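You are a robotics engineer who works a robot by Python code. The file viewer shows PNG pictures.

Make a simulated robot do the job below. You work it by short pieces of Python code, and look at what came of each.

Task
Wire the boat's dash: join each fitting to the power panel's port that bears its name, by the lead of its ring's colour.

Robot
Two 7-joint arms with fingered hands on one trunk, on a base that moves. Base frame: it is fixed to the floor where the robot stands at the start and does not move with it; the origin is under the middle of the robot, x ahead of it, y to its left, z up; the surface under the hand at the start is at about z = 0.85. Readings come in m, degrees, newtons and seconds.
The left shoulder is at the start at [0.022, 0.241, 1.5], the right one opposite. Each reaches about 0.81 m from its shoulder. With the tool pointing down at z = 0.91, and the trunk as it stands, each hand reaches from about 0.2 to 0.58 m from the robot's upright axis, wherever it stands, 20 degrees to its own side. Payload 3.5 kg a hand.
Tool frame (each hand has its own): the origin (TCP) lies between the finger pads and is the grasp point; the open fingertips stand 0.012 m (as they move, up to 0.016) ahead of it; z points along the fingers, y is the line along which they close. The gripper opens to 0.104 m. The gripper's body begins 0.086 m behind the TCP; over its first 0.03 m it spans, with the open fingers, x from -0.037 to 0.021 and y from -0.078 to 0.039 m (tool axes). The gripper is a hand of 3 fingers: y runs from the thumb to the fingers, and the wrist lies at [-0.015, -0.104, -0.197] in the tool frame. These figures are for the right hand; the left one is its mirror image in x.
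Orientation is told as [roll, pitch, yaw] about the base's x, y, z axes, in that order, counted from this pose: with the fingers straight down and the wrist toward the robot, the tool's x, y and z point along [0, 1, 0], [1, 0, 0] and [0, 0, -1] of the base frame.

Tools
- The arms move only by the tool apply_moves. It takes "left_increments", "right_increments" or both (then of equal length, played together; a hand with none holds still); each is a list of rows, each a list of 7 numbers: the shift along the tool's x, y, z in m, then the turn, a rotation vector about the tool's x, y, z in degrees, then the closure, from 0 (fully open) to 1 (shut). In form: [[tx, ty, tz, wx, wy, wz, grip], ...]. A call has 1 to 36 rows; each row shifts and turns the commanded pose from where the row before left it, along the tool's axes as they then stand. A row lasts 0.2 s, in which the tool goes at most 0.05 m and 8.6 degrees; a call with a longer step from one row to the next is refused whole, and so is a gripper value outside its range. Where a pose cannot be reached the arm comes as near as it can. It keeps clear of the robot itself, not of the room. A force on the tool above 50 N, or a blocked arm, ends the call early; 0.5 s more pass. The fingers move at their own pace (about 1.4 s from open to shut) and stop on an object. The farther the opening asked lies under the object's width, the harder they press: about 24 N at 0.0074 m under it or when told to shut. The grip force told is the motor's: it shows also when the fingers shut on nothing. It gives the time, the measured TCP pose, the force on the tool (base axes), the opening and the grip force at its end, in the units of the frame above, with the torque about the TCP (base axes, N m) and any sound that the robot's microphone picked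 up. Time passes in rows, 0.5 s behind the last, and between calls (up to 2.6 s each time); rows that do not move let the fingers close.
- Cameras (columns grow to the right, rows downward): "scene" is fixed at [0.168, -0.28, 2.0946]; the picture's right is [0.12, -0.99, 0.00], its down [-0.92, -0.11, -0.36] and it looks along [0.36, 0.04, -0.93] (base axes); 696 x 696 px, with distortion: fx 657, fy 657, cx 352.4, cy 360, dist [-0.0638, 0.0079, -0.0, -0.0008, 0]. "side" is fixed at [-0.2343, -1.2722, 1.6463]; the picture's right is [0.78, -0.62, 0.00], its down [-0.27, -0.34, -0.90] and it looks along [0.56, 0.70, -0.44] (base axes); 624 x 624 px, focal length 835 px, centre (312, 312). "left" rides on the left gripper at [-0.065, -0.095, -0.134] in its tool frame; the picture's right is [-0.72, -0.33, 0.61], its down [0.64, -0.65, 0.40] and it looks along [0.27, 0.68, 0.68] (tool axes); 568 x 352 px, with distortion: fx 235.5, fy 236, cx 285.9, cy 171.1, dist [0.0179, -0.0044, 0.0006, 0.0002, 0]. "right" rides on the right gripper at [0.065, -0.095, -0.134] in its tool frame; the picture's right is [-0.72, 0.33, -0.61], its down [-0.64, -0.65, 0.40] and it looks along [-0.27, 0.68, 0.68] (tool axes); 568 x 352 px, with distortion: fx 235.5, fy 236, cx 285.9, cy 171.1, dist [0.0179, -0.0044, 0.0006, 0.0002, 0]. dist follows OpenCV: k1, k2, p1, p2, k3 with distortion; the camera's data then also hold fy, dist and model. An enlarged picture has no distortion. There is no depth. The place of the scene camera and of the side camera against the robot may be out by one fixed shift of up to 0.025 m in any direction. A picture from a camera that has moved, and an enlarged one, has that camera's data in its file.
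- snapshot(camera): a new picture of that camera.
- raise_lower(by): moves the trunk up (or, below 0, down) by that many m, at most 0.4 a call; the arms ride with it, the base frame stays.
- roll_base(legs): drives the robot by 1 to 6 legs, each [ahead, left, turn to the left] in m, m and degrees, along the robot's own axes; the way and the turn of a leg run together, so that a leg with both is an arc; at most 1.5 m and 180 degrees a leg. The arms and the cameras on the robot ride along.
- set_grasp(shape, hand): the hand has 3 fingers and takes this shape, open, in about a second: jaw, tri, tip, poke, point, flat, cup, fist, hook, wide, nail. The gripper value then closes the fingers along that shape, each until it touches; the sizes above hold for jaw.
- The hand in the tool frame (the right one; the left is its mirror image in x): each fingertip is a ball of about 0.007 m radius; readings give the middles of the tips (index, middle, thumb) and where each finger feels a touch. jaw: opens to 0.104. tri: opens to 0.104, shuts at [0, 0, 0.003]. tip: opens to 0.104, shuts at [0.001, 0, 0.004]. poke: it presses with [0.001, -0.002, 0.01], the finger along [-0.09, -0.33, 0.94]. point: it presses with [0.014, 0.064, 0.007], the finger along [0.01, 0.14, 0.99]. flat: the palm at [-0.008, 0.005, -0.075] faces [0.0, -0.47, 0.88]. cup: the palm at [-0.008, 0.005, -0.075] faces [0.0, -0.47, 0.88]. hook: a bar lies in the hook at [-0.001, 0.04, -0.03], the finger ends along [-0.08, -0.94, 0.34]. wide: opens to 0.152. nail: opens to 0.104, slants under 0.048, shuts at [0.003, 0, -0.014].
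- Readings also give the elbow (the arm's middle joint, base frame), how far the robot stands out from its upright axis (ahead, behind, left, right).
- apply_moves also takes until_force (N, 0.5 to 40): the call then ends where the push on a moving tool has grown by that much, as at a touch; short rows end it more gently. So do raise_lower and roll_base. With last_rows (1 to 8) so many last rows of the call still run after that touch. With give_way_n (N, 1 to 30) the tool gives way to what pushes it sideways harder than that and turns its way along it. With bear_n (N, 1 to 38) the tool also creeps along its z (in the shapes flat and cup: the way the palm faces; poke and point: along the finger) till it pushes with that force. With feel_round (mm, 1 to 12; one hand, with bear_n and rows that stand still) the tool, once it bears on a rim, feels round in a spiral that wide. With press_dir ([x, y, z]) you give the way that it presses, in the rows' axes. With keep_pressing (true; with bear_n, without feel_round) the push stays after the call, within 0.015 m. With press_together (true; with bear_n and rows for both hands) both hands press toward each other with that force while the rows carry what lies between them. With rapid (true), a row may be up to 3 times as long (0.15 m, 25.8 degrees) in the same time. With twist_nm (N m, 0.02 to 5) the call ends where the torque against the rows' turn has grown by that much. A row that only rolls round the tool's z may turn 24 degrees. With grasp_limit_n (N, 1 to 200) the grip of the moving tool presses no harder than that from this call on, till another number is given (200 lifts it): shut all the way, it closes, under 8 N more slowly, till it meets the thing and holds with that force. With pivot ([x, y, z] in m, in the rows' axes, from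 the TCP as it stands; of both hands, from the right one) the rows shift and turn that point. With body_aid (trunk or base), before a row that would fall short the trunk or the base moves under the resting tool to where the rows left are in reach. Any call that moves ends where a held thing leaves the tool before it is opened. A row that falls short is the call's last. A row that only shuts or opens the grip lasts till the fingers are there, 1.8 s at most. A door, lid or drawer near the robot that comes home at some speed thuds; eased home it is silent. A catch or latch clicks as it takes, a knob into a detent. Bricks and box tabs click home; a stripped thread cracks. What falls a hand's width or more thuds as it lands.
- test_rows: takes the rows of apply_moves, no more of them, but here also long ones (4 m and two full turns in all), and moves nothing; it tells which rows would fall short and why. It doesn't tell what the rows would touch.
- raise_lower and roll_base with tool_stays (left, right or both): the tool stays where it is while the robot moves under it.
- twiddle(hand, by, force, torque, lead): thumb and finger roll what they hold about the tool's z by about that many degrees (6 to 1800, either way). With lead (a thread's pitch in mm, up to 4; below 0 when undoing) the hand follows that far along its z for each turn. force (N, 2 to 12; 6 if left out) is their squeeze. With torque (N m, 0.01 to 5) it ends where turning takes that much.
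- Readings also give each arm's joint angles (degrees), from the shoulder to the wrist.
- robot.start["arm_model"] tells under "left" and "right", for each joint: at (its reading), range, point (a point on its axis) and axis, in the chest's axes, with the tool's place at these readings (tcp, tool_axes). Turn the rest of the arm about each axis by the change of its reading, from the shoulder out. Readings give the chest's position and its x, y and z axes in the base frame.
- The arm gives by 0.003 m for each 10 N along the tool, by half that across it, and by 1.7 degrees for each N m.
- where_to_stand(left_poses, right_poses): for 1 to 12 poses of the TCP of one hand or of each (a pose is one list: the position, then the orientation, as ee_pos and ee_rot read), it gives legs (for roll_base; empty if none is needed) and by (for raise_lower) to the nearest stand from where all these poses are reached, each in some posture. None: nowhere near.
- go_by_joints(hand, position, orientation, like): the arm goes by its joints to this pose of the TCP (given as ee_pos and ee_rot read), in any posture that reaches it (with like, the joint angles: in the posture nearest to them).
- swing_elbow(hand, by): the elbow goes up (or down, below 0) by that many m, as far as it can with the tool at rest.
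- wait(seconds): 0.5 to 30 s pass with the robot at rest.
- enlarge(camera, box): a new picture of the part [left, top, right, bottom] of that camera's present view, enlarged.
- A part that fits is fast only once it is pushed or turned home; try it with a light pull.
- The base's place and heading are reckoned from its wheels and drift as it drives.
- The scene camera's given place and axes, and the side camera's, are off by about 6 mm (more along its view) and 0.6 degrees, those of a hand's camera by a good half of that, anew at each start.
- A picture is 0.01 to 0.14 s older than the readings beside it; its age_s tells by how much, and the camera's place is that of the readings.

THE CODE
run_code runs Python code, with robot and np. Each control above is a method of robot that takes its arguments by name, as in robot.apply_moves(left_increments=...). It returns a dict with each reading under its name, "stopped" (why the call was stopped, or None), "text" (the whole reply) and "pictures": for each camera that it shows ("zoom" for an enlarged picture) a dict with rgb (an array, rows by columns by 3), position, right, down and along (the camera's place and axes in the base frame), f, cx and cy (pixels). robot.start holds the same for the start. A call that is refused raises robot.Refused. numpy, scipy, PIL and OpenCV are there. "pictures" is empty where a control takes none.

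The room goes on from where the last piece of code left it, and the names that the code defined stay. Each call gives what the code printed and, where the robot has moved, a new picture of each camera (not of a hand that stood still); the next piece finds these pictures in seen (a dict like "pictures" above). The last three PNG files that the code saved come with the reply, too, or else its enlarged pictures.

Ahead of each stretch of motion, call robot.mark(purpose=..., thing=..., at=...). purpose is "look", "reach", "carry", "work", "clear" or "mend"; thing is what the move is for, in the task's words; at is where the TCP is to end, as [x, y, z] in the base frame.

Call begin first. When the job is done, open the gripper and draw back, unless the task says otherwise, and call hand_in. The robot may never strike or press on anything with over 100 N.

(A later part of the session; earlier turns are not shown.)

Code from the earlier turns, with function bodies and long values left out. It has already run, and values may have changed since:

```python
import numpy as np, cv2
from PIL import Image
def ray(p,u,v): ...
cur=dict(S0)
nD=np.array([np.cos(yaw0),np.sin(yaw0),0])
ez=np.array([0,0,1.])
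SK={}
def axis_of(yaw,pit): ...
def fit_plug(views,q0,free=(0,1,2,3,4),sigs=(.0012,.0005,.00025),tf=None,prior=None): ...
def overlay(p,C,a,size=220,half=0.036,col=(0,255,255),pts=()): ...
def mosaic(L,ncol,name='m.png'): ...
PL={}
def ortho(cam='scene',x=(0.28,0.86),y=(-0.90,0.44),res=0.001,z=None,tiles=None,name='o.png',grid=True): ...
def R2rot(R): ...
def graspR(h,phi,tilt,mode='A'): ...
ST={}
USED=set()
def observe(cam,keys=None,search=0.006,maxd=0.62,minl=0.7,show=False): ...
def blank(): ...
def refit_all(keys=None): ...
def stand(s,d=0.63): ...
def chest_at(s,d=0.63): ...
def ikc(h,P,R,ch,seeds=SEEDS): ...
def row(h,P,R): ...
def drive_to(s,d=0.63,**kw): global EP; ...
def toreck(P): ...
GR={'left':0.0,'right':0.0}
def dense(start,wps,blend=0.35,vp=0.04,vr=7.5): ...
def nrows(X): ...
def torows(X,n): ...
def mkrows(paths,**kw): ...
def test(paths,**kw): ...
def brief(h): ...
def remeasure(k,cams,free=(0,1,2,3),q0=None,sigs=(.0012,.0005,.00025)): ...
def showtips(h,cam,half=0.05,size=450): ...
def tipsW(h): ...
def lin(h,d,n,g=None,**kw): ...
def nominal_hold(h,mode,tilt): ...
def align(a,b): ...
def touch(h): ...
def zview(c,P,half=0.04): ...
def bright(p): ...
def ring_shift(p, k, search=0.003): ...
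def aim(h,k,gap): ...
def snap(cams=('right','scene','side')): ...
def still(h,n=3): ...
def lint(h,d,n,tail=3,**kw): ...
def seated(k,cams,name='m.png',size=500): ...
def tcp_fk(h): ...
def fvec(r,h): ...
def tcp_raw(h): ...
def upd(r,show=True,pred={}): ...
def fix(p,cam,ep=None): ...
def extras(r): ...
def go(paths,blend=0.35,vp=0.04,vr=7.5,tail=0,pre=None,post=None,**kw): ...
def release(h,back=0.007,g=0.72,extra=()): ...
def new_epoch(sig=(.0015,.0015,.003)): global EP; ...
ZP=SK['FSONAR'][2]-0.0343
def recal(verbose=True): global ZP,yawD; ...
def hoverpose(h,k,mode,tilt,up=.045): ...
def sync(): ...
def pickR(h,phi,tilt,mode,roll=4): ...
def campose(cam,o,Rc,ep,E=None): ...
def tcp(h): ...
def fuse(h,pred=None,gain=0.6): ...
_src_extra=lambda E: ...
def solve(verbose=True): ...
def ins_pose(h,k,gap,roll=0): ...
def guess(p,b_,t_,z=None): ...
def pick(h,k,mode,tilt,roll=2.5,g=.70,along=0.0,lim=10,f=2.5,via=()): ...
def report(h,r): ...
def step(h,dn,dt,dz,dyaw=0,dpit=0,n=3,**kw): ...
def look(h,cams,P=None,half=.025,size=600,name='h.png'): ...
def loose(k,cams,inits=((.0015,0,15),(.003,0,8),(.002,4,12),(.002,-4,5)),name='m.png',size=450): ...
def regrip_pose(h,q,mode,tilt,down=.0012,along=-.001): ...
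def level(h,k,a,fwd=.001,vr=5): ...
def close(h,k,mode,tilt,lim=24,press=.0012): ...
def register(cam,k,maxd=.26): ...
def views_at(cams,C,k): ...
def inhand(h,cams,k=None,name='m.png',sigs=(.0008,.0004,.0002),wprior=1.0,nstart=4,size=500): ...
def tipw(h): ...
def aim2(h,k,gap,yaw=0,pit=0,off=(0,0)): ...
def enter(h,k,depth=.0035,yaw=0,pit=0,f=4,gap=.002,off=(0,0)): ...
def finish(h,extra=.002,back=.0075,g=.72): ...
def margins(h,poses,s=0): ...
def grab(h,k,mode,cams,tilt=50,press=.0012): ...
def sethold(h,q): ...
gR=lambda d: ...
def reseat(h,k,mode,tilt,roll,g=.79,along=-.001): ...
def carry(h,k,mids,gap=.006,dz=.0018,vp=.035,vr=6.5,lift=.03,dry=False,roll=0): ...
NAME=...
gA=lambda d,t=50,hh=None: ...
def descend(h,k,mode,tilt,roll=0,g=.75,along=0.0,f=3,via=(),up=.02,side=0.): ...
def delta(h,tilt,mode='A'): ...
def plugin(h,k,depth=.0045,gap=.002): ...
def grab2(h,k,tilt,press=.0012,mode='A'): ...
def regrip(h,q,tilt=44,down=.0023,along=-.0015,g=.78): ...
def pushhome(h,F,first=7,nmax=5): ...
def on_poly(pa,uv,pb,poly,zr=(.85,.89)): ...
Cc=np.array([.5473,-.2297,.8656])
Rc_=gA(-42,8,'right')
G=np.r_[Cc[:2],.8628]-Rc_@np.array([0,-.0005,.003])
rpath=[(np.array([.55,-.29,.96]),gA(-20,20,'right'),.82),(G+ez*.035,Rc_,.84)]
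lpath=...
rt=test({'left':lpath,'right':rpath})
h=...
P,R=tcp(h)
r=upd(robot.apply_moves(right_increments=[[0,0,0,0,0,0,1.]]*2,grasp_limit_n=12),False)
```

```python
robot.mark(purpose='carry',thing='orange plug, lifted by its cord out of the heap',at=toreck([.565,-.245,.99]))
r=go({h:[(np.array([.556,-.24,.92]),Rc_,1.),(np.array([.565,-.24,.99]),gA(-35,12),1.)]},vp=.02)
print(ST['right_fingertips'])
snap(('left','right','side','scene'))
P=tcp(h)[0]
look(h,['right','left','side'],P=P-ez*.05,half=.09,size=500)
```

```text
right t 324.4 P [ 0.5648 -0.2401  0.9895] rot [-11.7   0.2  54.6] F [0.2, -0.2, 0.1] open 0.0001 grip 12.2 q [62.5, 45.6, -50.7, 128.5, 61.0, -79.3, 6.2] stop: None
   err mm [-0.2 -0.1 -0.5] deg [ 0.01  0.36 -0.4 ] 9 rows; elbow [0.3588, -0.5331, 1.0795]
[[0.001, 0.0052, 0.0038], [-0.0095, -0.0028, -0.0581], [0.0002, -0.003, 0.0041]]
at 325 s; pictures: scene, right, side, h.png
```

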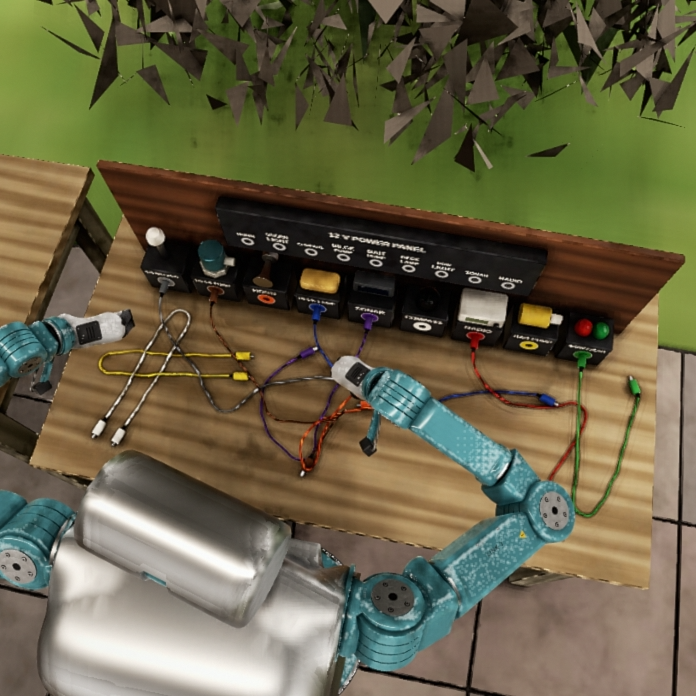

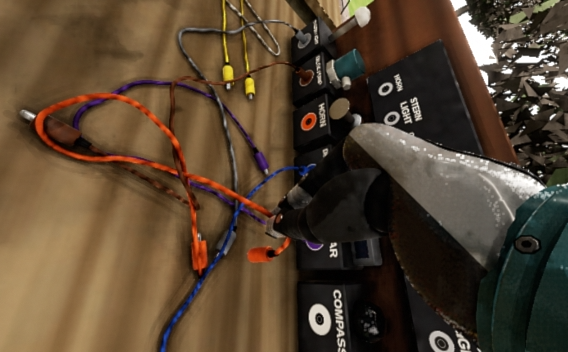

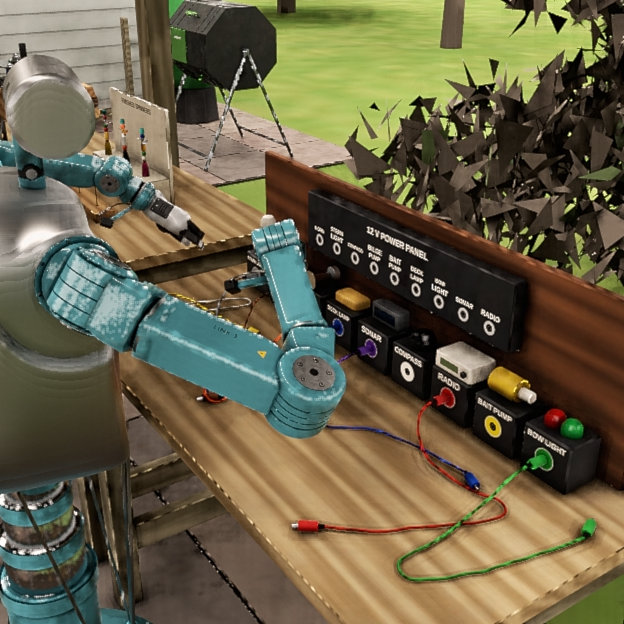

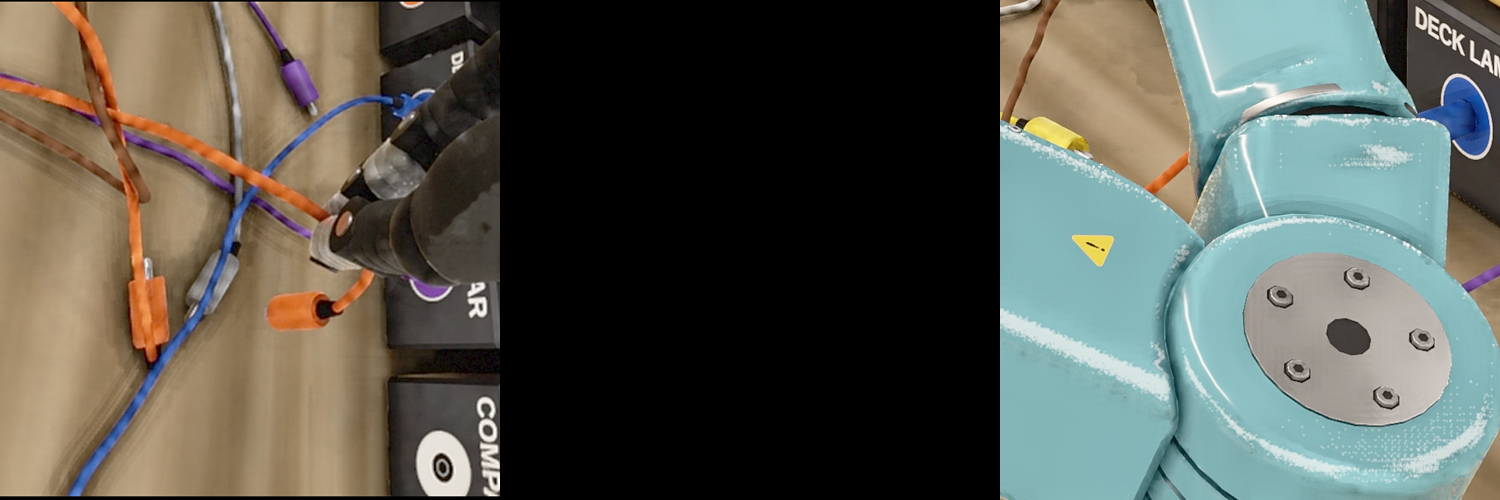

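```python
P,R=tcp(h); p=fix(cur[h],h); o_,d_=ray(p,261,255)
best=None
v=bright(zview(h,o_+d_*.22,.035))
for dist in (.19,.21,.23,.25):
  for yw,pt in ((130,-70),(-40,-80),(180,-60)):
    q,s=fit_plug([v],np.r_[o_+d_/np.linalg.norm(d_)*dist,np.radians([yw,pt])],sigs=(.002,.001,.0004))
    if best is None or s>best[0]: best=(s,q)
s,q=best; print(s,q[:3]-P,np.degrees(q[3:]),'tip',q[:3]+axis_of(*q[3:])*.023-P)
mosaic([overlay(v,q[:3],axis_of(*q[3:]),size=500,half=.035)],1)
```

```text
0.45340366173037466 [ 0.0505 -0.0218 -0.0798] [193.4357 -89.3013] tip [ 0.0502 -0.0219 -0.1028]
at 325 s; pictures: m.png
```

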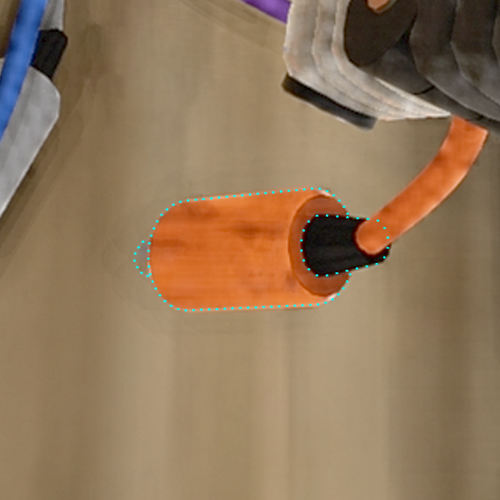

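```python
Rl=gA(0,12)
path=[(np.array([.615,-.135,.998]),gA(-15,12),1.),(np.array([.658,-.05,.975]),Rl,1.),(np.array([.657,-.05,.953]),Rl,1.)]
path2=[(np.array([.618,-.057,.924]),Rl,1.),(np.array([.592,-.062,.884]),Rl,1.)]
rt=test({h:path+path2})
if 'every row' in rt['text']:
    robot.mark(purpose='carry',thing='orange plug, laid down before the HORN fitting',at=toreck(path2[-1][0]))
    r=go({h:path+path2},vp=.018)
    snap(('left','right','side','scene')); ortho()
```

```text
10 rows: every row is in reach | right fingertips at the last pose, as now bent (base frame): [[0.593, -0.055, 0.88], [0.589, -0.063, 0.943], [0.594, -0.063, 0.88]]
right t 330.1 P [ 0.5917 -0.0616  0.8837] rot [-12.3   0.1  90.3] F [-0.7, 0.3, -0.1] open 0.0001 grip 11.7 q [62.2, 16.6, -66.6, 96.3, 64.2, -65.4, -31.7] stop: None
   err mm [-0.3  0.4 -0.3] deg [-0.1 -0.3  0.3] 21 rows; elbow [0.4246, -0.4017, 1.0298]
at 330 s; pictures: scene, right, side, o.png
```

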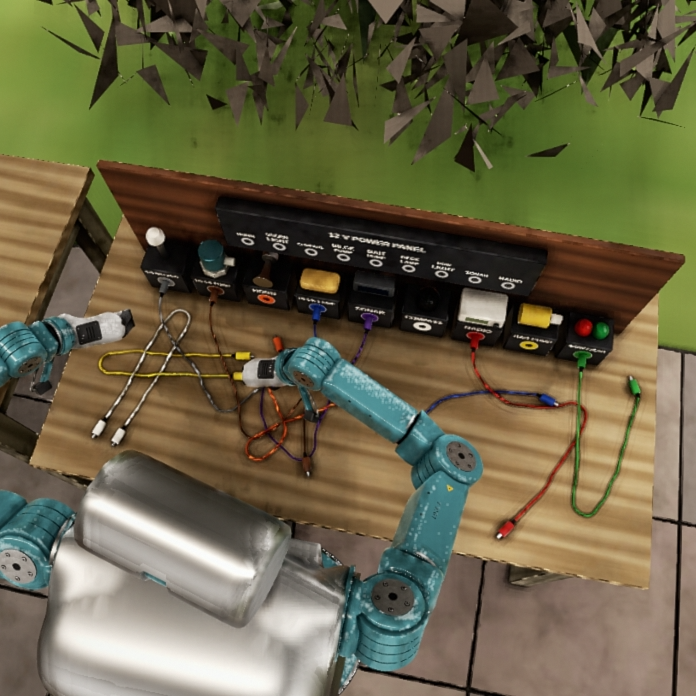

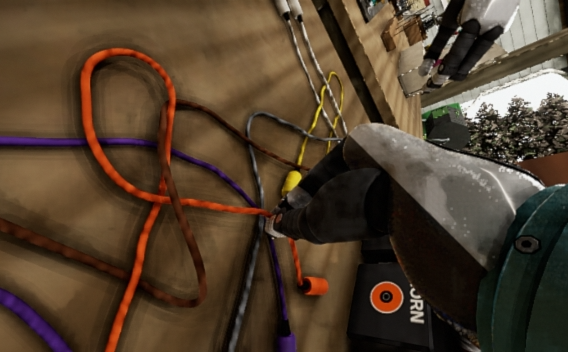

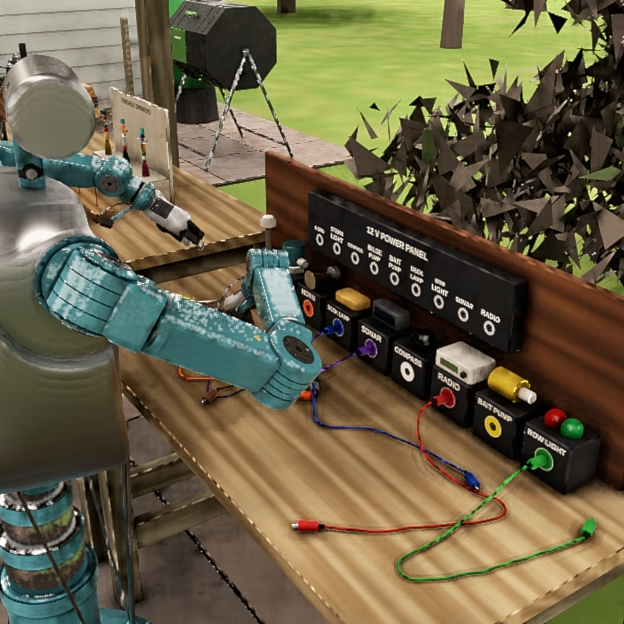

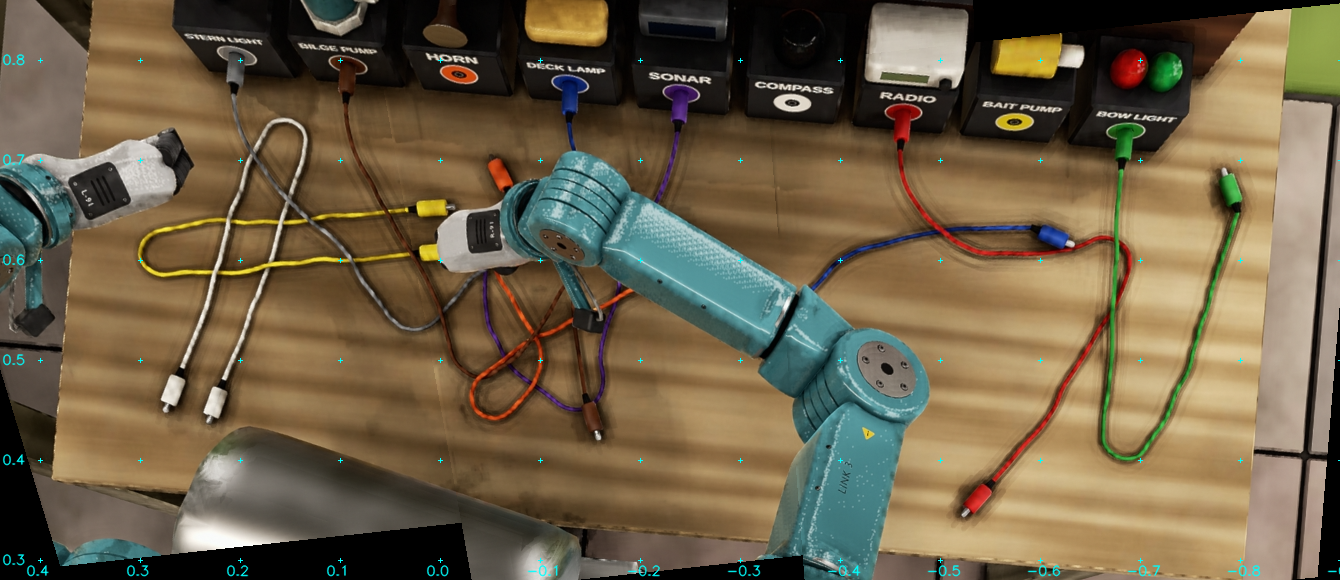

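```python
q,o=remeasure('orangeA',['scene',h],q0=[.686,-.06,ZP,np.radians(22),0],free=(0,1,3),sigs=(.003,.0012,.0005,.00025)); PL['orangeA']=q
TL=51; P,R=tcp(h); hp=hoverpose(h,'orangeA','A',TL,up=.04)
robot.mark(purpose='reach',thing='orange lead, first plug',at=toreck(np.r_[q[:2],.861]))
r=upd(robot.apply_moves(right_increments=[[*map(float,R.T@(-ez*.006)),0,0,0,.9],[0,0,0,0,0,0,.78]]),False); GR[h]=.78
r=go({h:[(P+[.01,0,.025],gA(3,18),.78),(hp[0],hp[1],.77)]},vp=.03)
snap((h,'side','scene'))
q,o=remeasure('orangeA',['scene',h],free=(0,1,3)); PL['orangeA']=q
mosaic([cv2.resize(x,(400,400)) for x in o]+[cv2.resize(showtips(h,'scene',half=.05),(400,400))],3)
```

```text
orangeA ['scene', 'right'] [ 0.6836 -0.0614  0.8573] [27.  0.] score 0.34 moved mm [-2.4 -1.4  0. ]
right t 333.7 P [ 0.673  -0.0674  0.8964] rot [-51.   -0.2 116.8] F [0.9, 0.2, -0.2] open 0.0235 grip 0.0 q [58.5, 22.7, -65.1, 89.5, 80.2, -40.2, -94.3] stop: None
   err mm [ 0.1 -0.6 -0.9] deg [ 0.18  0.09 -0.25] 9 rows; elbow [0.4051, -0.4313, 1.0213]
orangeA ['scene', 'right'] [ 0.6916 -0.0596  0.8573] [18.6  0. ] score 0.09 moved mm [8.  1.9 0. ]
at 334 s; pictures: scene, right, side, m.png
```

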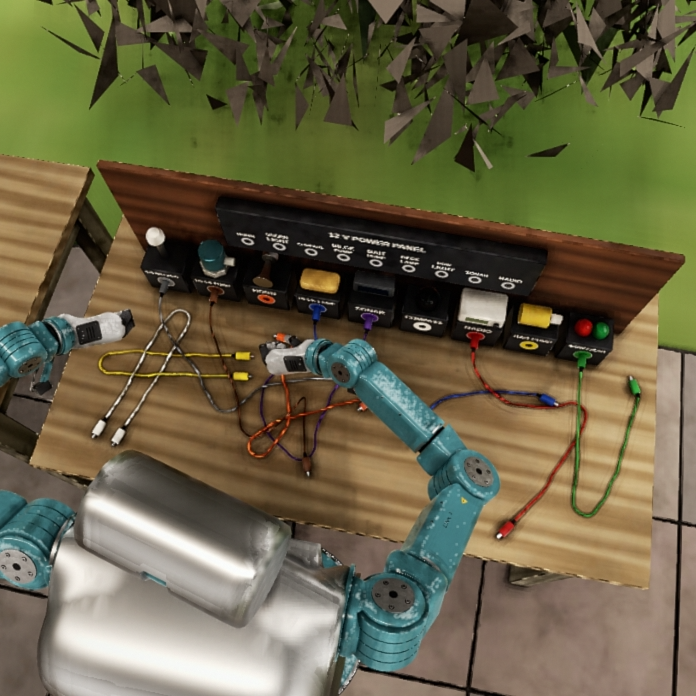

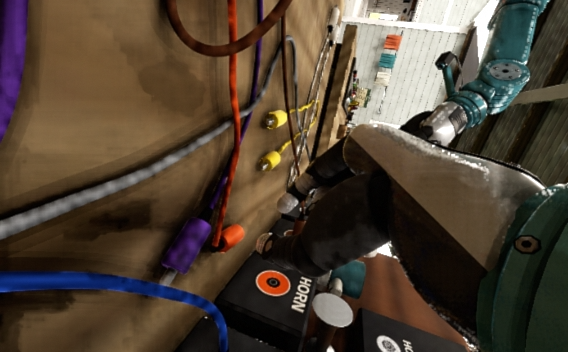

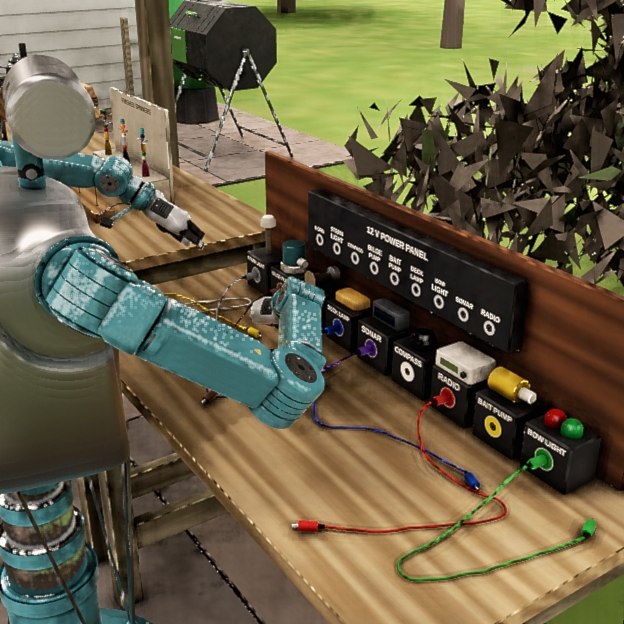

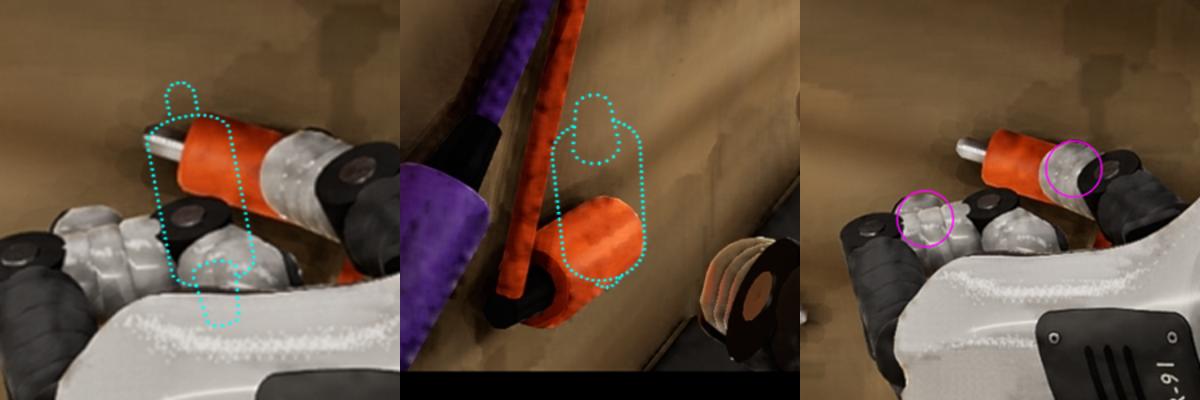

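```python
q,o=remeasure('orangeA',['scene',h],q0=[.70,-.07,ZP,np.radians(70),0],free=(0,1,3),sigs=(.003,.0012,.0005,.00025)); PL['orangeA']=q
mosaic([cv2.resize(x,(400,400)) for x in o],2)
```

```text
orangeA ['scene', 'right'] [ 0.6992 -0.0671  0.8573] [78.2  0. ] score 0.29 moved mm [-0.8  2.9  0. ]
at 334 s; pictures: m.png
```

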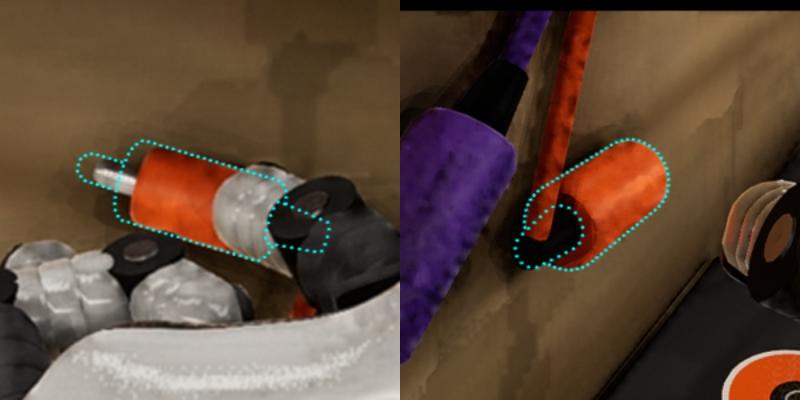

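```python
C=np.array([.6986,-.070,.860]); R1=gA(42,44); G1=C-R1@np.array([0,-.0005,.003])
robot.mark(purpose='reach',thing='orange plug: turn it toward the dash',at=toreck(G1))
r=go({h:[(G1+ez*.02,R1,.73),(G1+ez*.001,R1,.73)]},vp=.02,vr=7,until_force=4)
r=upd(robot.apply_moves(right_increments=[[0,0,0,0,0,0,1.]],grasp_limit_n=8),False); GR[h]=1.; extras(r); print(ST['right_fingertips'])
C2=np.array([.714,-.042,.8595]); R2=gA(5,51); G2=C2-R2@np.array([0,-.0005,.003])
r=go({h:[((G1+G2)/2+ez*.002,gA(22,48),1.),(G2+ez*.001,R2,1.)]},vp=.012,vr=7)
r=upd(robot.apply_moves(right_increments=[[0,0,0,0,0,0,.79]]),False); GR[h]=.79
snap((h,'side','scene'))
q,o=remeasure('orangeA',['scene',h],q0=[*C2[:2],ZP,np.radians(15),0],free=(0,1,3),sigs=(.003,.0012,.0005,.00025))
mosaic([cv2.resize(x,(400,400)) for x in o]+[cv2.resize(showtips(h,'scene',half=.04),(400,400))],3)
```

```text
right t 336.1 P [ 0.6967 -0.0712  0.8633] rot [-44.1  -0.1 132.1] F [-0.4, -0.4, 0.6] open 0.0277 grip 0.1 q [63.9, 11.2, -61.4, 59.7, 100.9, -60.9, -126.4] stop: None
   err mm [-0.  -0.2  0.2] deg [ 0.14 -0.01  0.1 ] 6 rows; elbow [0.434, -0.3721, 1.034]
  >> left_mean force: [-0.2, 0.0, 0.26] | right_mean force: [-0.07, -0.13, 0.19] | right_touch: [[0.0007, 0.005, 0.0049], -, [0.0016, -0.0102, 0.0029]]
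[[0.0013, 0.0092, 0.0039], [-0.0091, -0.0022, -0.0513], [0.0002, -0.0157, 0.0029]]
  >> right_touch: [[0.0011, 0.0049, 0.0052], -, [0.0012, -0.0095, 0.0027]]
right t 339.5 P [ 0.7113 -0.0411  0.8623] rot [-51.    0.2  95.1] F [-0.2, -1.3, 1.9] open 0.0109 grip 7.9 q [53.6, 11.7, -65.2, 83.6, 37.0, -36.2, -54.4] stop: None
   err mm [-0.4  0.6 -0.1] deg [-0.2  -0.02  0.1 ] 8 rows; elbow [0.4028, -0.3742, 0.9934]
orangeA ['scene', 'right'] [ 0.7131 -0.0449  0.8573] [16.3  0. ] score 0.16 moved mm [-0.9 -2.9  0. ]
at 341 s; pictures: scene, right, side, m.png
```

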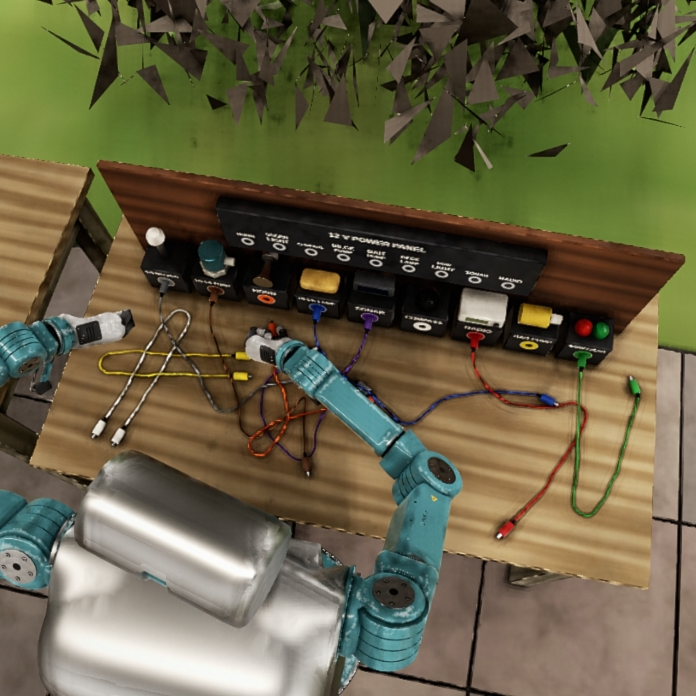

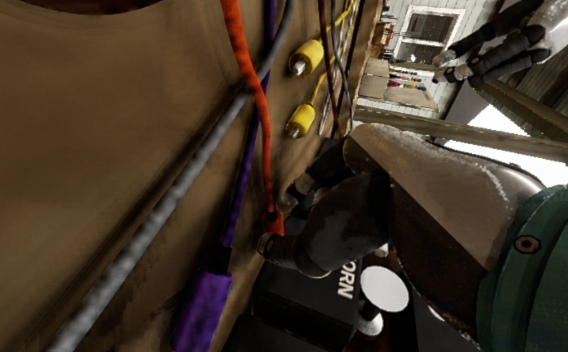

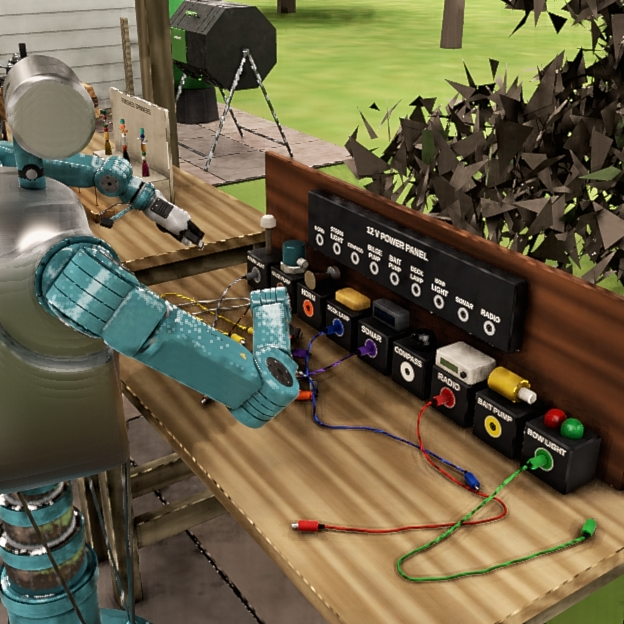

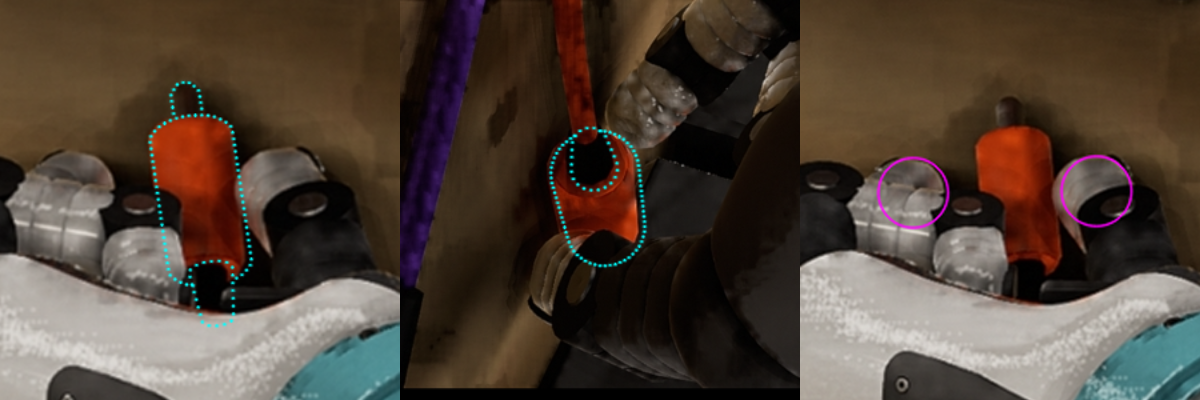

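```python
PL['orangeA']=q; KCUR='FHORN'
def settle(h,k,tilt=51,g=.79,along=-.0005,side=0.):
    q=PL[k]; R=pickR(h,q[3],tilt,'A',0); G=np.r_[q[:2],ZP]+axis_of(q[3],0)*along-R@np.array([0,-.0006+side,.003])
    r=go({h:[(G+ez*.004,R,g)]},vp=.01,vr=6)
    P,R=tcp(h); d=G-ez*.005-P; n=7; dh=d*[1,1,0]; dv=d*[0,0,1]
    r=upd(robot.apply_moves(**{h+'_increments':[[*map(float,R.T@(dv/n+(dh if i==0 else 0))),0,0,0,g] for i in range(n)]},until_force=3),False); extras(r); brief(h)
    print('TCP over table mm',round((tcp(h)[0][2]-ZP+.0075)*1000,1), 'tips',ST[h+'_fingertips']); return r
def goodgrip(h):
    t=ST.get(h+'_touch'); f=ST[h+'_fingertips']; print('tips',f)
    return bool(t) and t[0] is not None and t[2] is not None and f[0][1]-f[2][1]>.0205 and abs(f[0][0]-f[2][0])<.004
robot.mark(purpose='reach',thing='orange lead, first plug',at=toreck(np.r_[q[:2],.861]))
r=settle(h,'orangeA')
if tcp(h)[0][2]-ZP<.0048:
    grab2(h,'orangeA',TL,.0012)
    if goodgrip(h):
        r=carry(h,KCUR,[],lift=.02,vp=.02,vr=7.5,gap=.005,dz=.002); delta(h,TL)
        snap((h,'side','scene'))
        vs=inhand(h,['side','scene',h],KCUR,nstart=4,size=500,wprior=.4)
```

```text
right t 342.1 P [ 0.7103 -0.0452  0.8636] rot [-51.    0.2 106.3] F [0.0, -0.2, -0.2] open 0.0228 grip 0.1 q [61.6, 15.9, -73.3, 79.4, 66.7, -29.4, -77.7] stop: None
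   err mm [ 0.1 -0.1  0.4] deg [-0.19 -0.06 -0.02] 4 rows; elbow [0.4193, -0.3918, 1.0255]
  >> right_touch: [[0.0032, 0.0195, 0.0123], -, -] | stopped in row 6 (right hand): the force on the tool changed by as much as was asked; the commanded pose now lies on the row's line, as far along as the tool got
right t 343.9 P [ 0.7096 -0.0442  0.8605] rot [-51.    0.1 106.3] F [0.1, -0.2, 1.3] open 0.0228 grip 0.1 q [61.2, 15.6, -73.3, 79.0, 66.7, -29.0, -78.0] stop: stopped in row 6 (right hand): the force on the tool changed by as much as was asked; the commanded pose now lies on the row's line, as far along as the tool got
TCP over table mm 10.7 tips [[0.0004, 0.018, 0.0036], [-0.0082, -0.0042, -0.0467], [-0.0006, -0.0189, 0.0034]]
  >> left_mean force: [-0.28, 0.06, 0.07] | right_mean force: [0.28, 0.72, 2.91] | right_touch: [[0.0016, 0.0077, 0.0034], -, [0.0002, -0.0076, 0.0019]]
right t 345.1 P [ 0.7096 -0.0439  0.8601] rot [-51.1   0.  106.3] F [0.2, 0.0, 3.7] open 0.0154 grip 24.6 q [61.1, 15.6, -73.4, 78.9, 66.8, -28.8, -78.2] stop: None
c [ 0.4 -0.4  4.3] below TCP by table 2.8
touch down 2.4 tips down 1.7
tips [[0.0012, 0.0113, 0.0027], [-0.0087, -0.0029, -0.0549], [-0.0012, -0.0119, 0.0026]]
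7 rows: every row is in reach | right fingertips at the last pose, as now bent (base frame): [[0.741, -0.012, 0.892], [0.701, -0.023, 0.936], [0.739, -0.035, 0.893]]
  >> right_touch: [[0.0015, 0.0075, 0.0031], -, [0.0, -0.0084, 0.0026]]
right t 346.9 P [ 0.7363 -0.0242  0.8955] rot [-50.7   0.1  85.3] F [0.0, 1.3, -0.2] open 0.0138 grip 10.8 q [55.8, 4.1, -62.4, 80.1, 23.4, -43.8, -40.4] stop: None
   err mm [ 0.2 -0.6 -1.1] deg [-0.07  0.41  0.18] 8 rows; elbow [0.4154, -0.3328, 1.0011]
[[0.0012, 0.0113, 0.0027], [-0.0082, -0.0027, -0.059], [0.0, -0.0129, 0.0016]] [[0.0015, 0.0075, 0.0031], None, [0.0, -0.0084, 0.0026]]
touch down 2.4 tips down 1.8
 reg right [-0.1  0.  -0.4] [('FSTERN', [-0.2, 0.0, -0.6], 0.4)]
  0.210 tip-socket (n,t,z) [-4.6  0.6  0.4] yaw,pitch off [-0.9  0.9]
  0.210 tip-socket (n,t,z) [-4.6  0.5  0.4] yaw,pitch off [-0.9  0.9]
  0.210 tip-socket (n,t,z) [-4.6  0.6  0.4] yaw,pitch off [-0.8  0.9]
in hand c mm [0.9 1.1 5. ] below TCP 3.9 tilt 49.8 skew -1.0
at 347 s; pictures: scene, right, side, m.png
```

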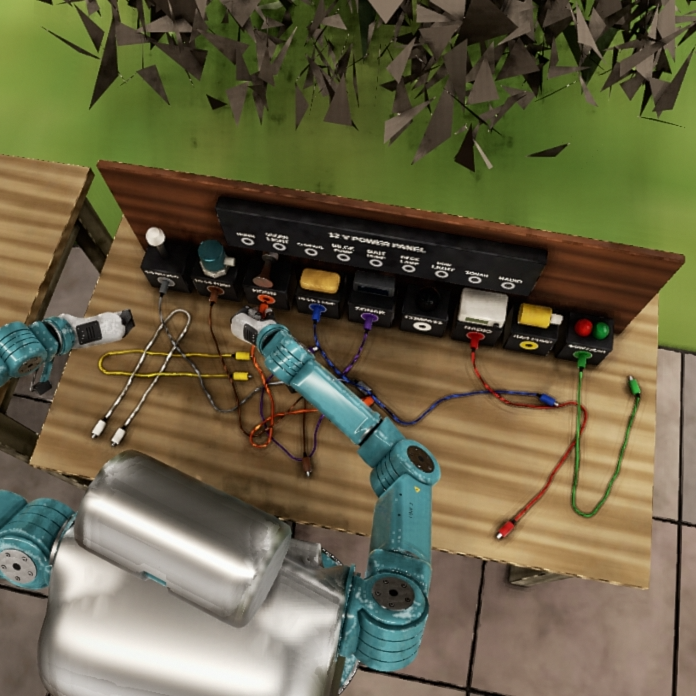

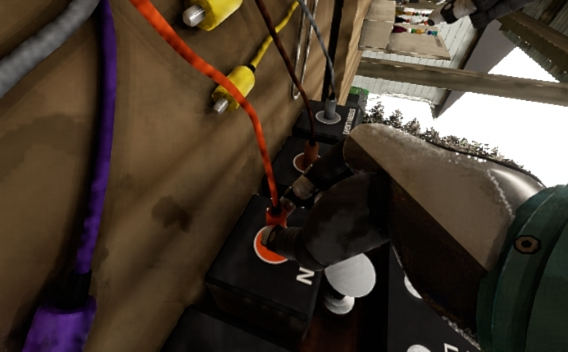

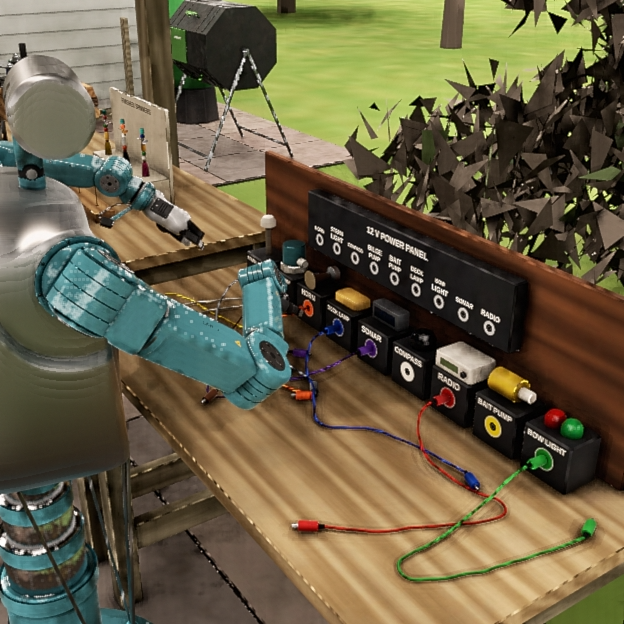

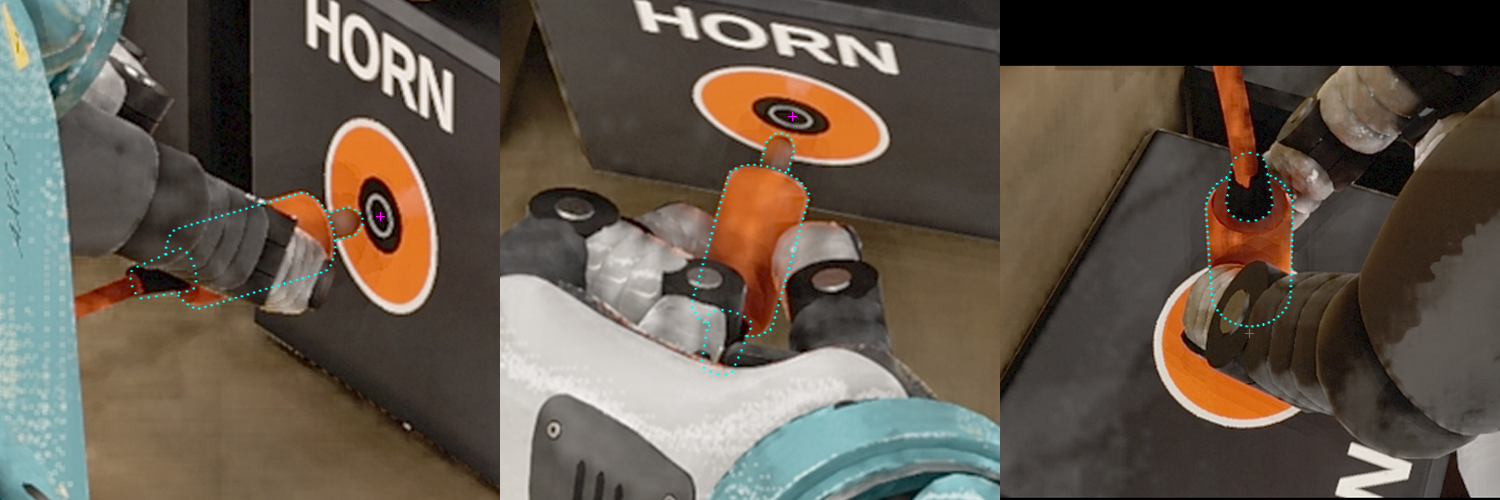

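```python
def plugin(h,k,depth=.0045,gap=.002):
    sg=1 if h=='right' else -1
    robot.mark(purpose='work',thing=NAME[k]+': push it home',at=toreck(aim2(h,k,-.009)[0]))
    r=enter(h,k,depth,yaw=sg*.7,pit=0,gap=gap,f=5)
    if r['stopped'] or h+'_mean force' not in r: return False
    F=np.array(fvec(r,h))
    if F[0]<-4.2: print('entry force high'); return False
    return pushhome(h,F,first=6.5)
def pushhome(h,F,first=7,nmax=5):
    sg=1 if h=='left' else -1; F=np.array(F,float)
    for i in range(nmax):
        dn=first if i==0 else float(np.clip((13.5+F[0])*.8,0,4))
        dt=float(np.clip(F[1]*.6,-1.3,1.3))+sg*.05*dn*(i==0); dz=float(np.clip(F[2]*.5,-1.2,1.2))+.04*dn*(i==0)
        r=step(h,dn,dt,dz,n=max(2,int(np.ceil(dn/1.4))))
        if 'heard: snap' in r['text']: ST['Fn']=fvec(r,h)[0] if h+'_mean force' in r else -9; return True
        if r['stopped']: return False
        F=np.array(fvec(r,h)); f=ST[h+'_fingertips']
        if F[0]>-3 or abs(f[0][0]-f[2][0])>.006: return False
        if F[0]<-13 and np.hypot(F[1],F[2])<.9: return False
    return False
def done(h,k):
    ex=float(np.clip((12.5+ST['Fn'])*.6,0,3))/1000
    r=finish(h,ex if ex>.0004 else 0,.008); USED.add(k); return r
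ok=plugin(h,KCUR); print(ok)
if ok: done(h,KCUR)
snap((h,'side','scene'))
q,o=seated(KCUR,['side','scene',h])
```

```text
F n,t,z [-3.67 -0.48  0.33] T [0.01, -0.01, -0.02] TCP [-22.5  -1.1   3.6] rot [-50.2, 0.0, 86.6] grip 24.1 [[0.0013, 0.0067, 0.0028], None, [0.0012, -0.0069, 0.0018]] None []
F n,t,z [-8.99  0.17  0.37] T [-0.03, 0.01, 0.05] TCP [-20.2  -0.1   4.7] rot [-50.1, -0.1, 86.8] grip 24.6 [[0.0012, 0.007, 0.0042], None, [0.0015, -0.0071, 0.0017]] None []
F n,t,z [-9.5   0.77  0.01] T [0.04, 0.04, 0.05] TCP [-15.   -0.5   4.2] rot [-50.0, -0.1, 86.8] grip 24.2 [[0.0009, 0.0083, 0.0031], None, [0.0022, -0.0072, 0.0016]] None ['heard: snap']
True
right t 354.4 P [ 0.7489 -0.0264  0.8956] rot [-50.2   0.2  86.6] F [0.4, 0.4, -0.6] open 0.0316 grip 0.0 q [58.3, 4.0, -62.9, 76.2, 29.0, -41.4, -44.0] stop: None
 reg right [0.3 0.2 1.6] 0.15
FHORN   0.175 tip-socket (n,t,z) [10.5  0.6 -1.8] yaw,pitch off [ 0.7 -1.5]
FHORN   0.175 tip-socket (n,t,z) [10.5  0.6 -1.8] yaw,pitch off [ 0.6 -1.5]
FHORN   0.118 tip-socket (n,t,z) [ 4.8  0.  -1.4] yaw,pitch off [-0.5 -1.1]
at 354 s; pictures: scene, right, side, m.png
```

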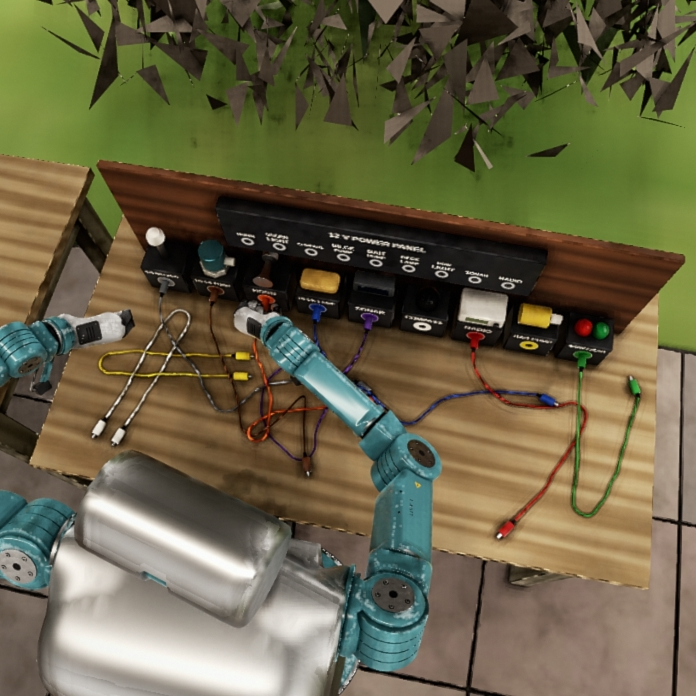

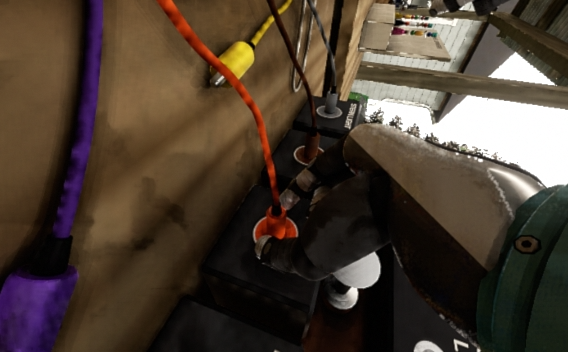

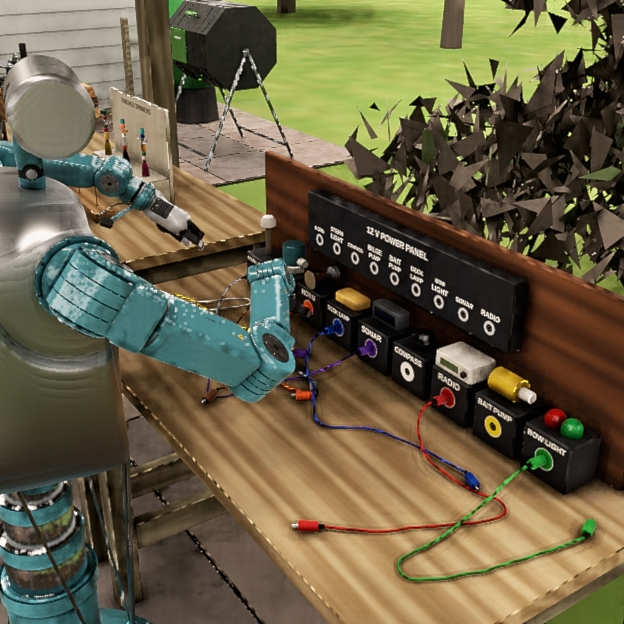

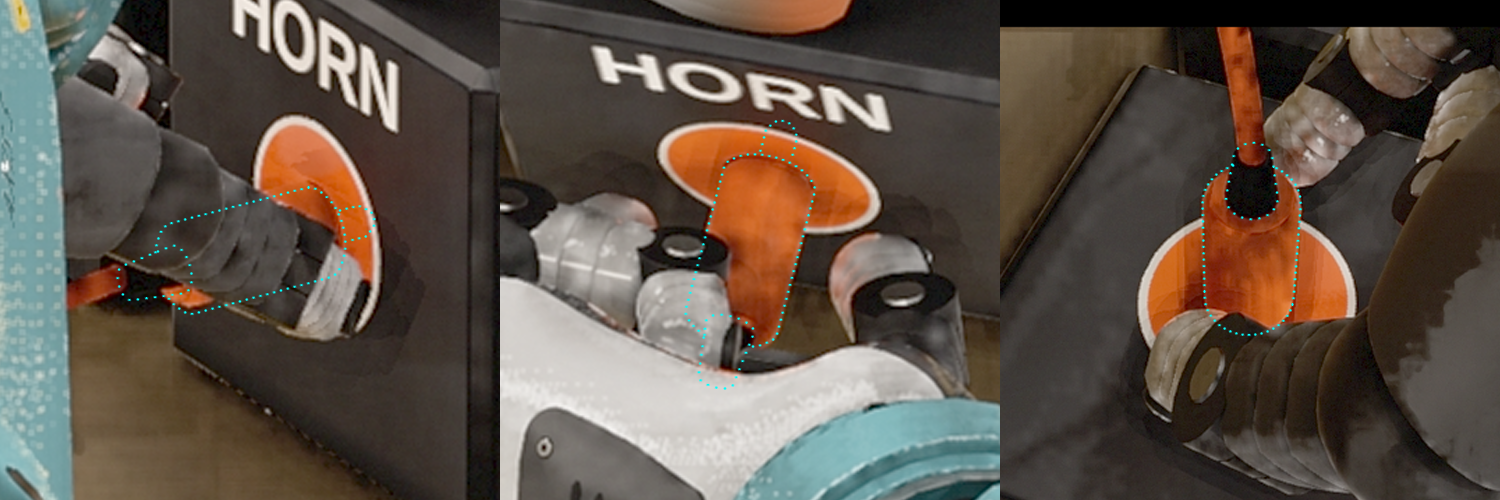

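```python
for k in ('yellow1','yellow2','white1','white2'):
    q,o=remeasure(k,['scene'],q0=np.r_[PL[k][:2],ZP,PL[k][3],0],free=(0,1,3)); PL[k]=q
S=(-.08,-.11,-.14,-.17,-.2)
print('FBAIT lA',[margins('left',[(SK['FBAIT']-nD*.012+ez*.003,gA(-5,51,'left'))],s)[0] for s in S])
for ph in (-86,-80,-74):
    print('y2',ph,[margins('left',[(np.r_[PL['yellow2'][:2],.861],gA(ph,51,'left'))],s)[0] for s in S])
for k in ('white1','white2'):
    print(k,[margins('left',[(np.r_[PL[k][:2],.861],graspR('left',PL[k][3],51,'A'))],s)[0] for s in S])
for s in (-.11,-.14):
  for d in (.63,.66,.70):
    ch=chest_at(s,d); print(s,d,[ (lambda a:(round(a[2]) if a[1]<.002 else -round(a[1]*1000)))(ikc('left',P_,R_,ch)) for P_,R_ in [(np.r_[PL['yellow2'][:2],.861],gA(-86,51,'left')),(SK['FBAIT']-nD*.012+ez*.003,gA(-5,51,'left'))]])
r=robot.where_to_stand(left_poses=[[*toreck(np.r_[PL['yellow2'][:2],.861]),*map(float,R2rot(gA(-86,51,'left')))],[*toreck(SK['FBAIT']-nD*.012),*map(float,R2rot(gA(-5,51,'left')))]]); print(r['text'])
```

```text
yellow1 ['scene'] [0.6506 0.0072 0.8573] [-86.1   0. ] score 0.55 moved mm [ 2.7 -1.2  0. ]
yellow2 ['scene'] [0.6067 0.0043 0.8573] [-85.7   0. ] score 0.55 moved mm [ 2.6 -1.   0. ]
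white1 ['scene'] [0.4692 0.2653 0.8573] [159.3   0. ] score 0.61 moved mm [ 4.1 -0.1  0. ]
white2 ['scene'] [0.4571 0.223  0.8573] [160.1   0. ] score 0.61 moved mm [ 3.7 -0.4  0. ]
FBAIT lA [-85, 4, 12, 19, 23]
y2 -86 [6, -30, -54, -37, -61]
y2 -80 [12, 6, -37, -53, -37]
y2 -74 [18, 13, 5, -26, -37]
white1 [20, 22, 26, 30, 36]
white2 [18, 18, 20, 24, 28]
-0.11 0.63 [-30, 4]
-0.11 0.66 [-35, -76]
-0.11 0.7 [-57, -54]
-0.14 0.63 [-54, 12]
-0.14 0.66 [-46, 7]
-0.14 0.7 [-74, -37]
legs: [[0.0, -0.15, 0.0], [0.0, 0.0, -30.0]]
by: -0.1
at 354 s; pictures: scene, side, 1382_zoom.png, 1383_zoom.png, 1384_zoom.png
```

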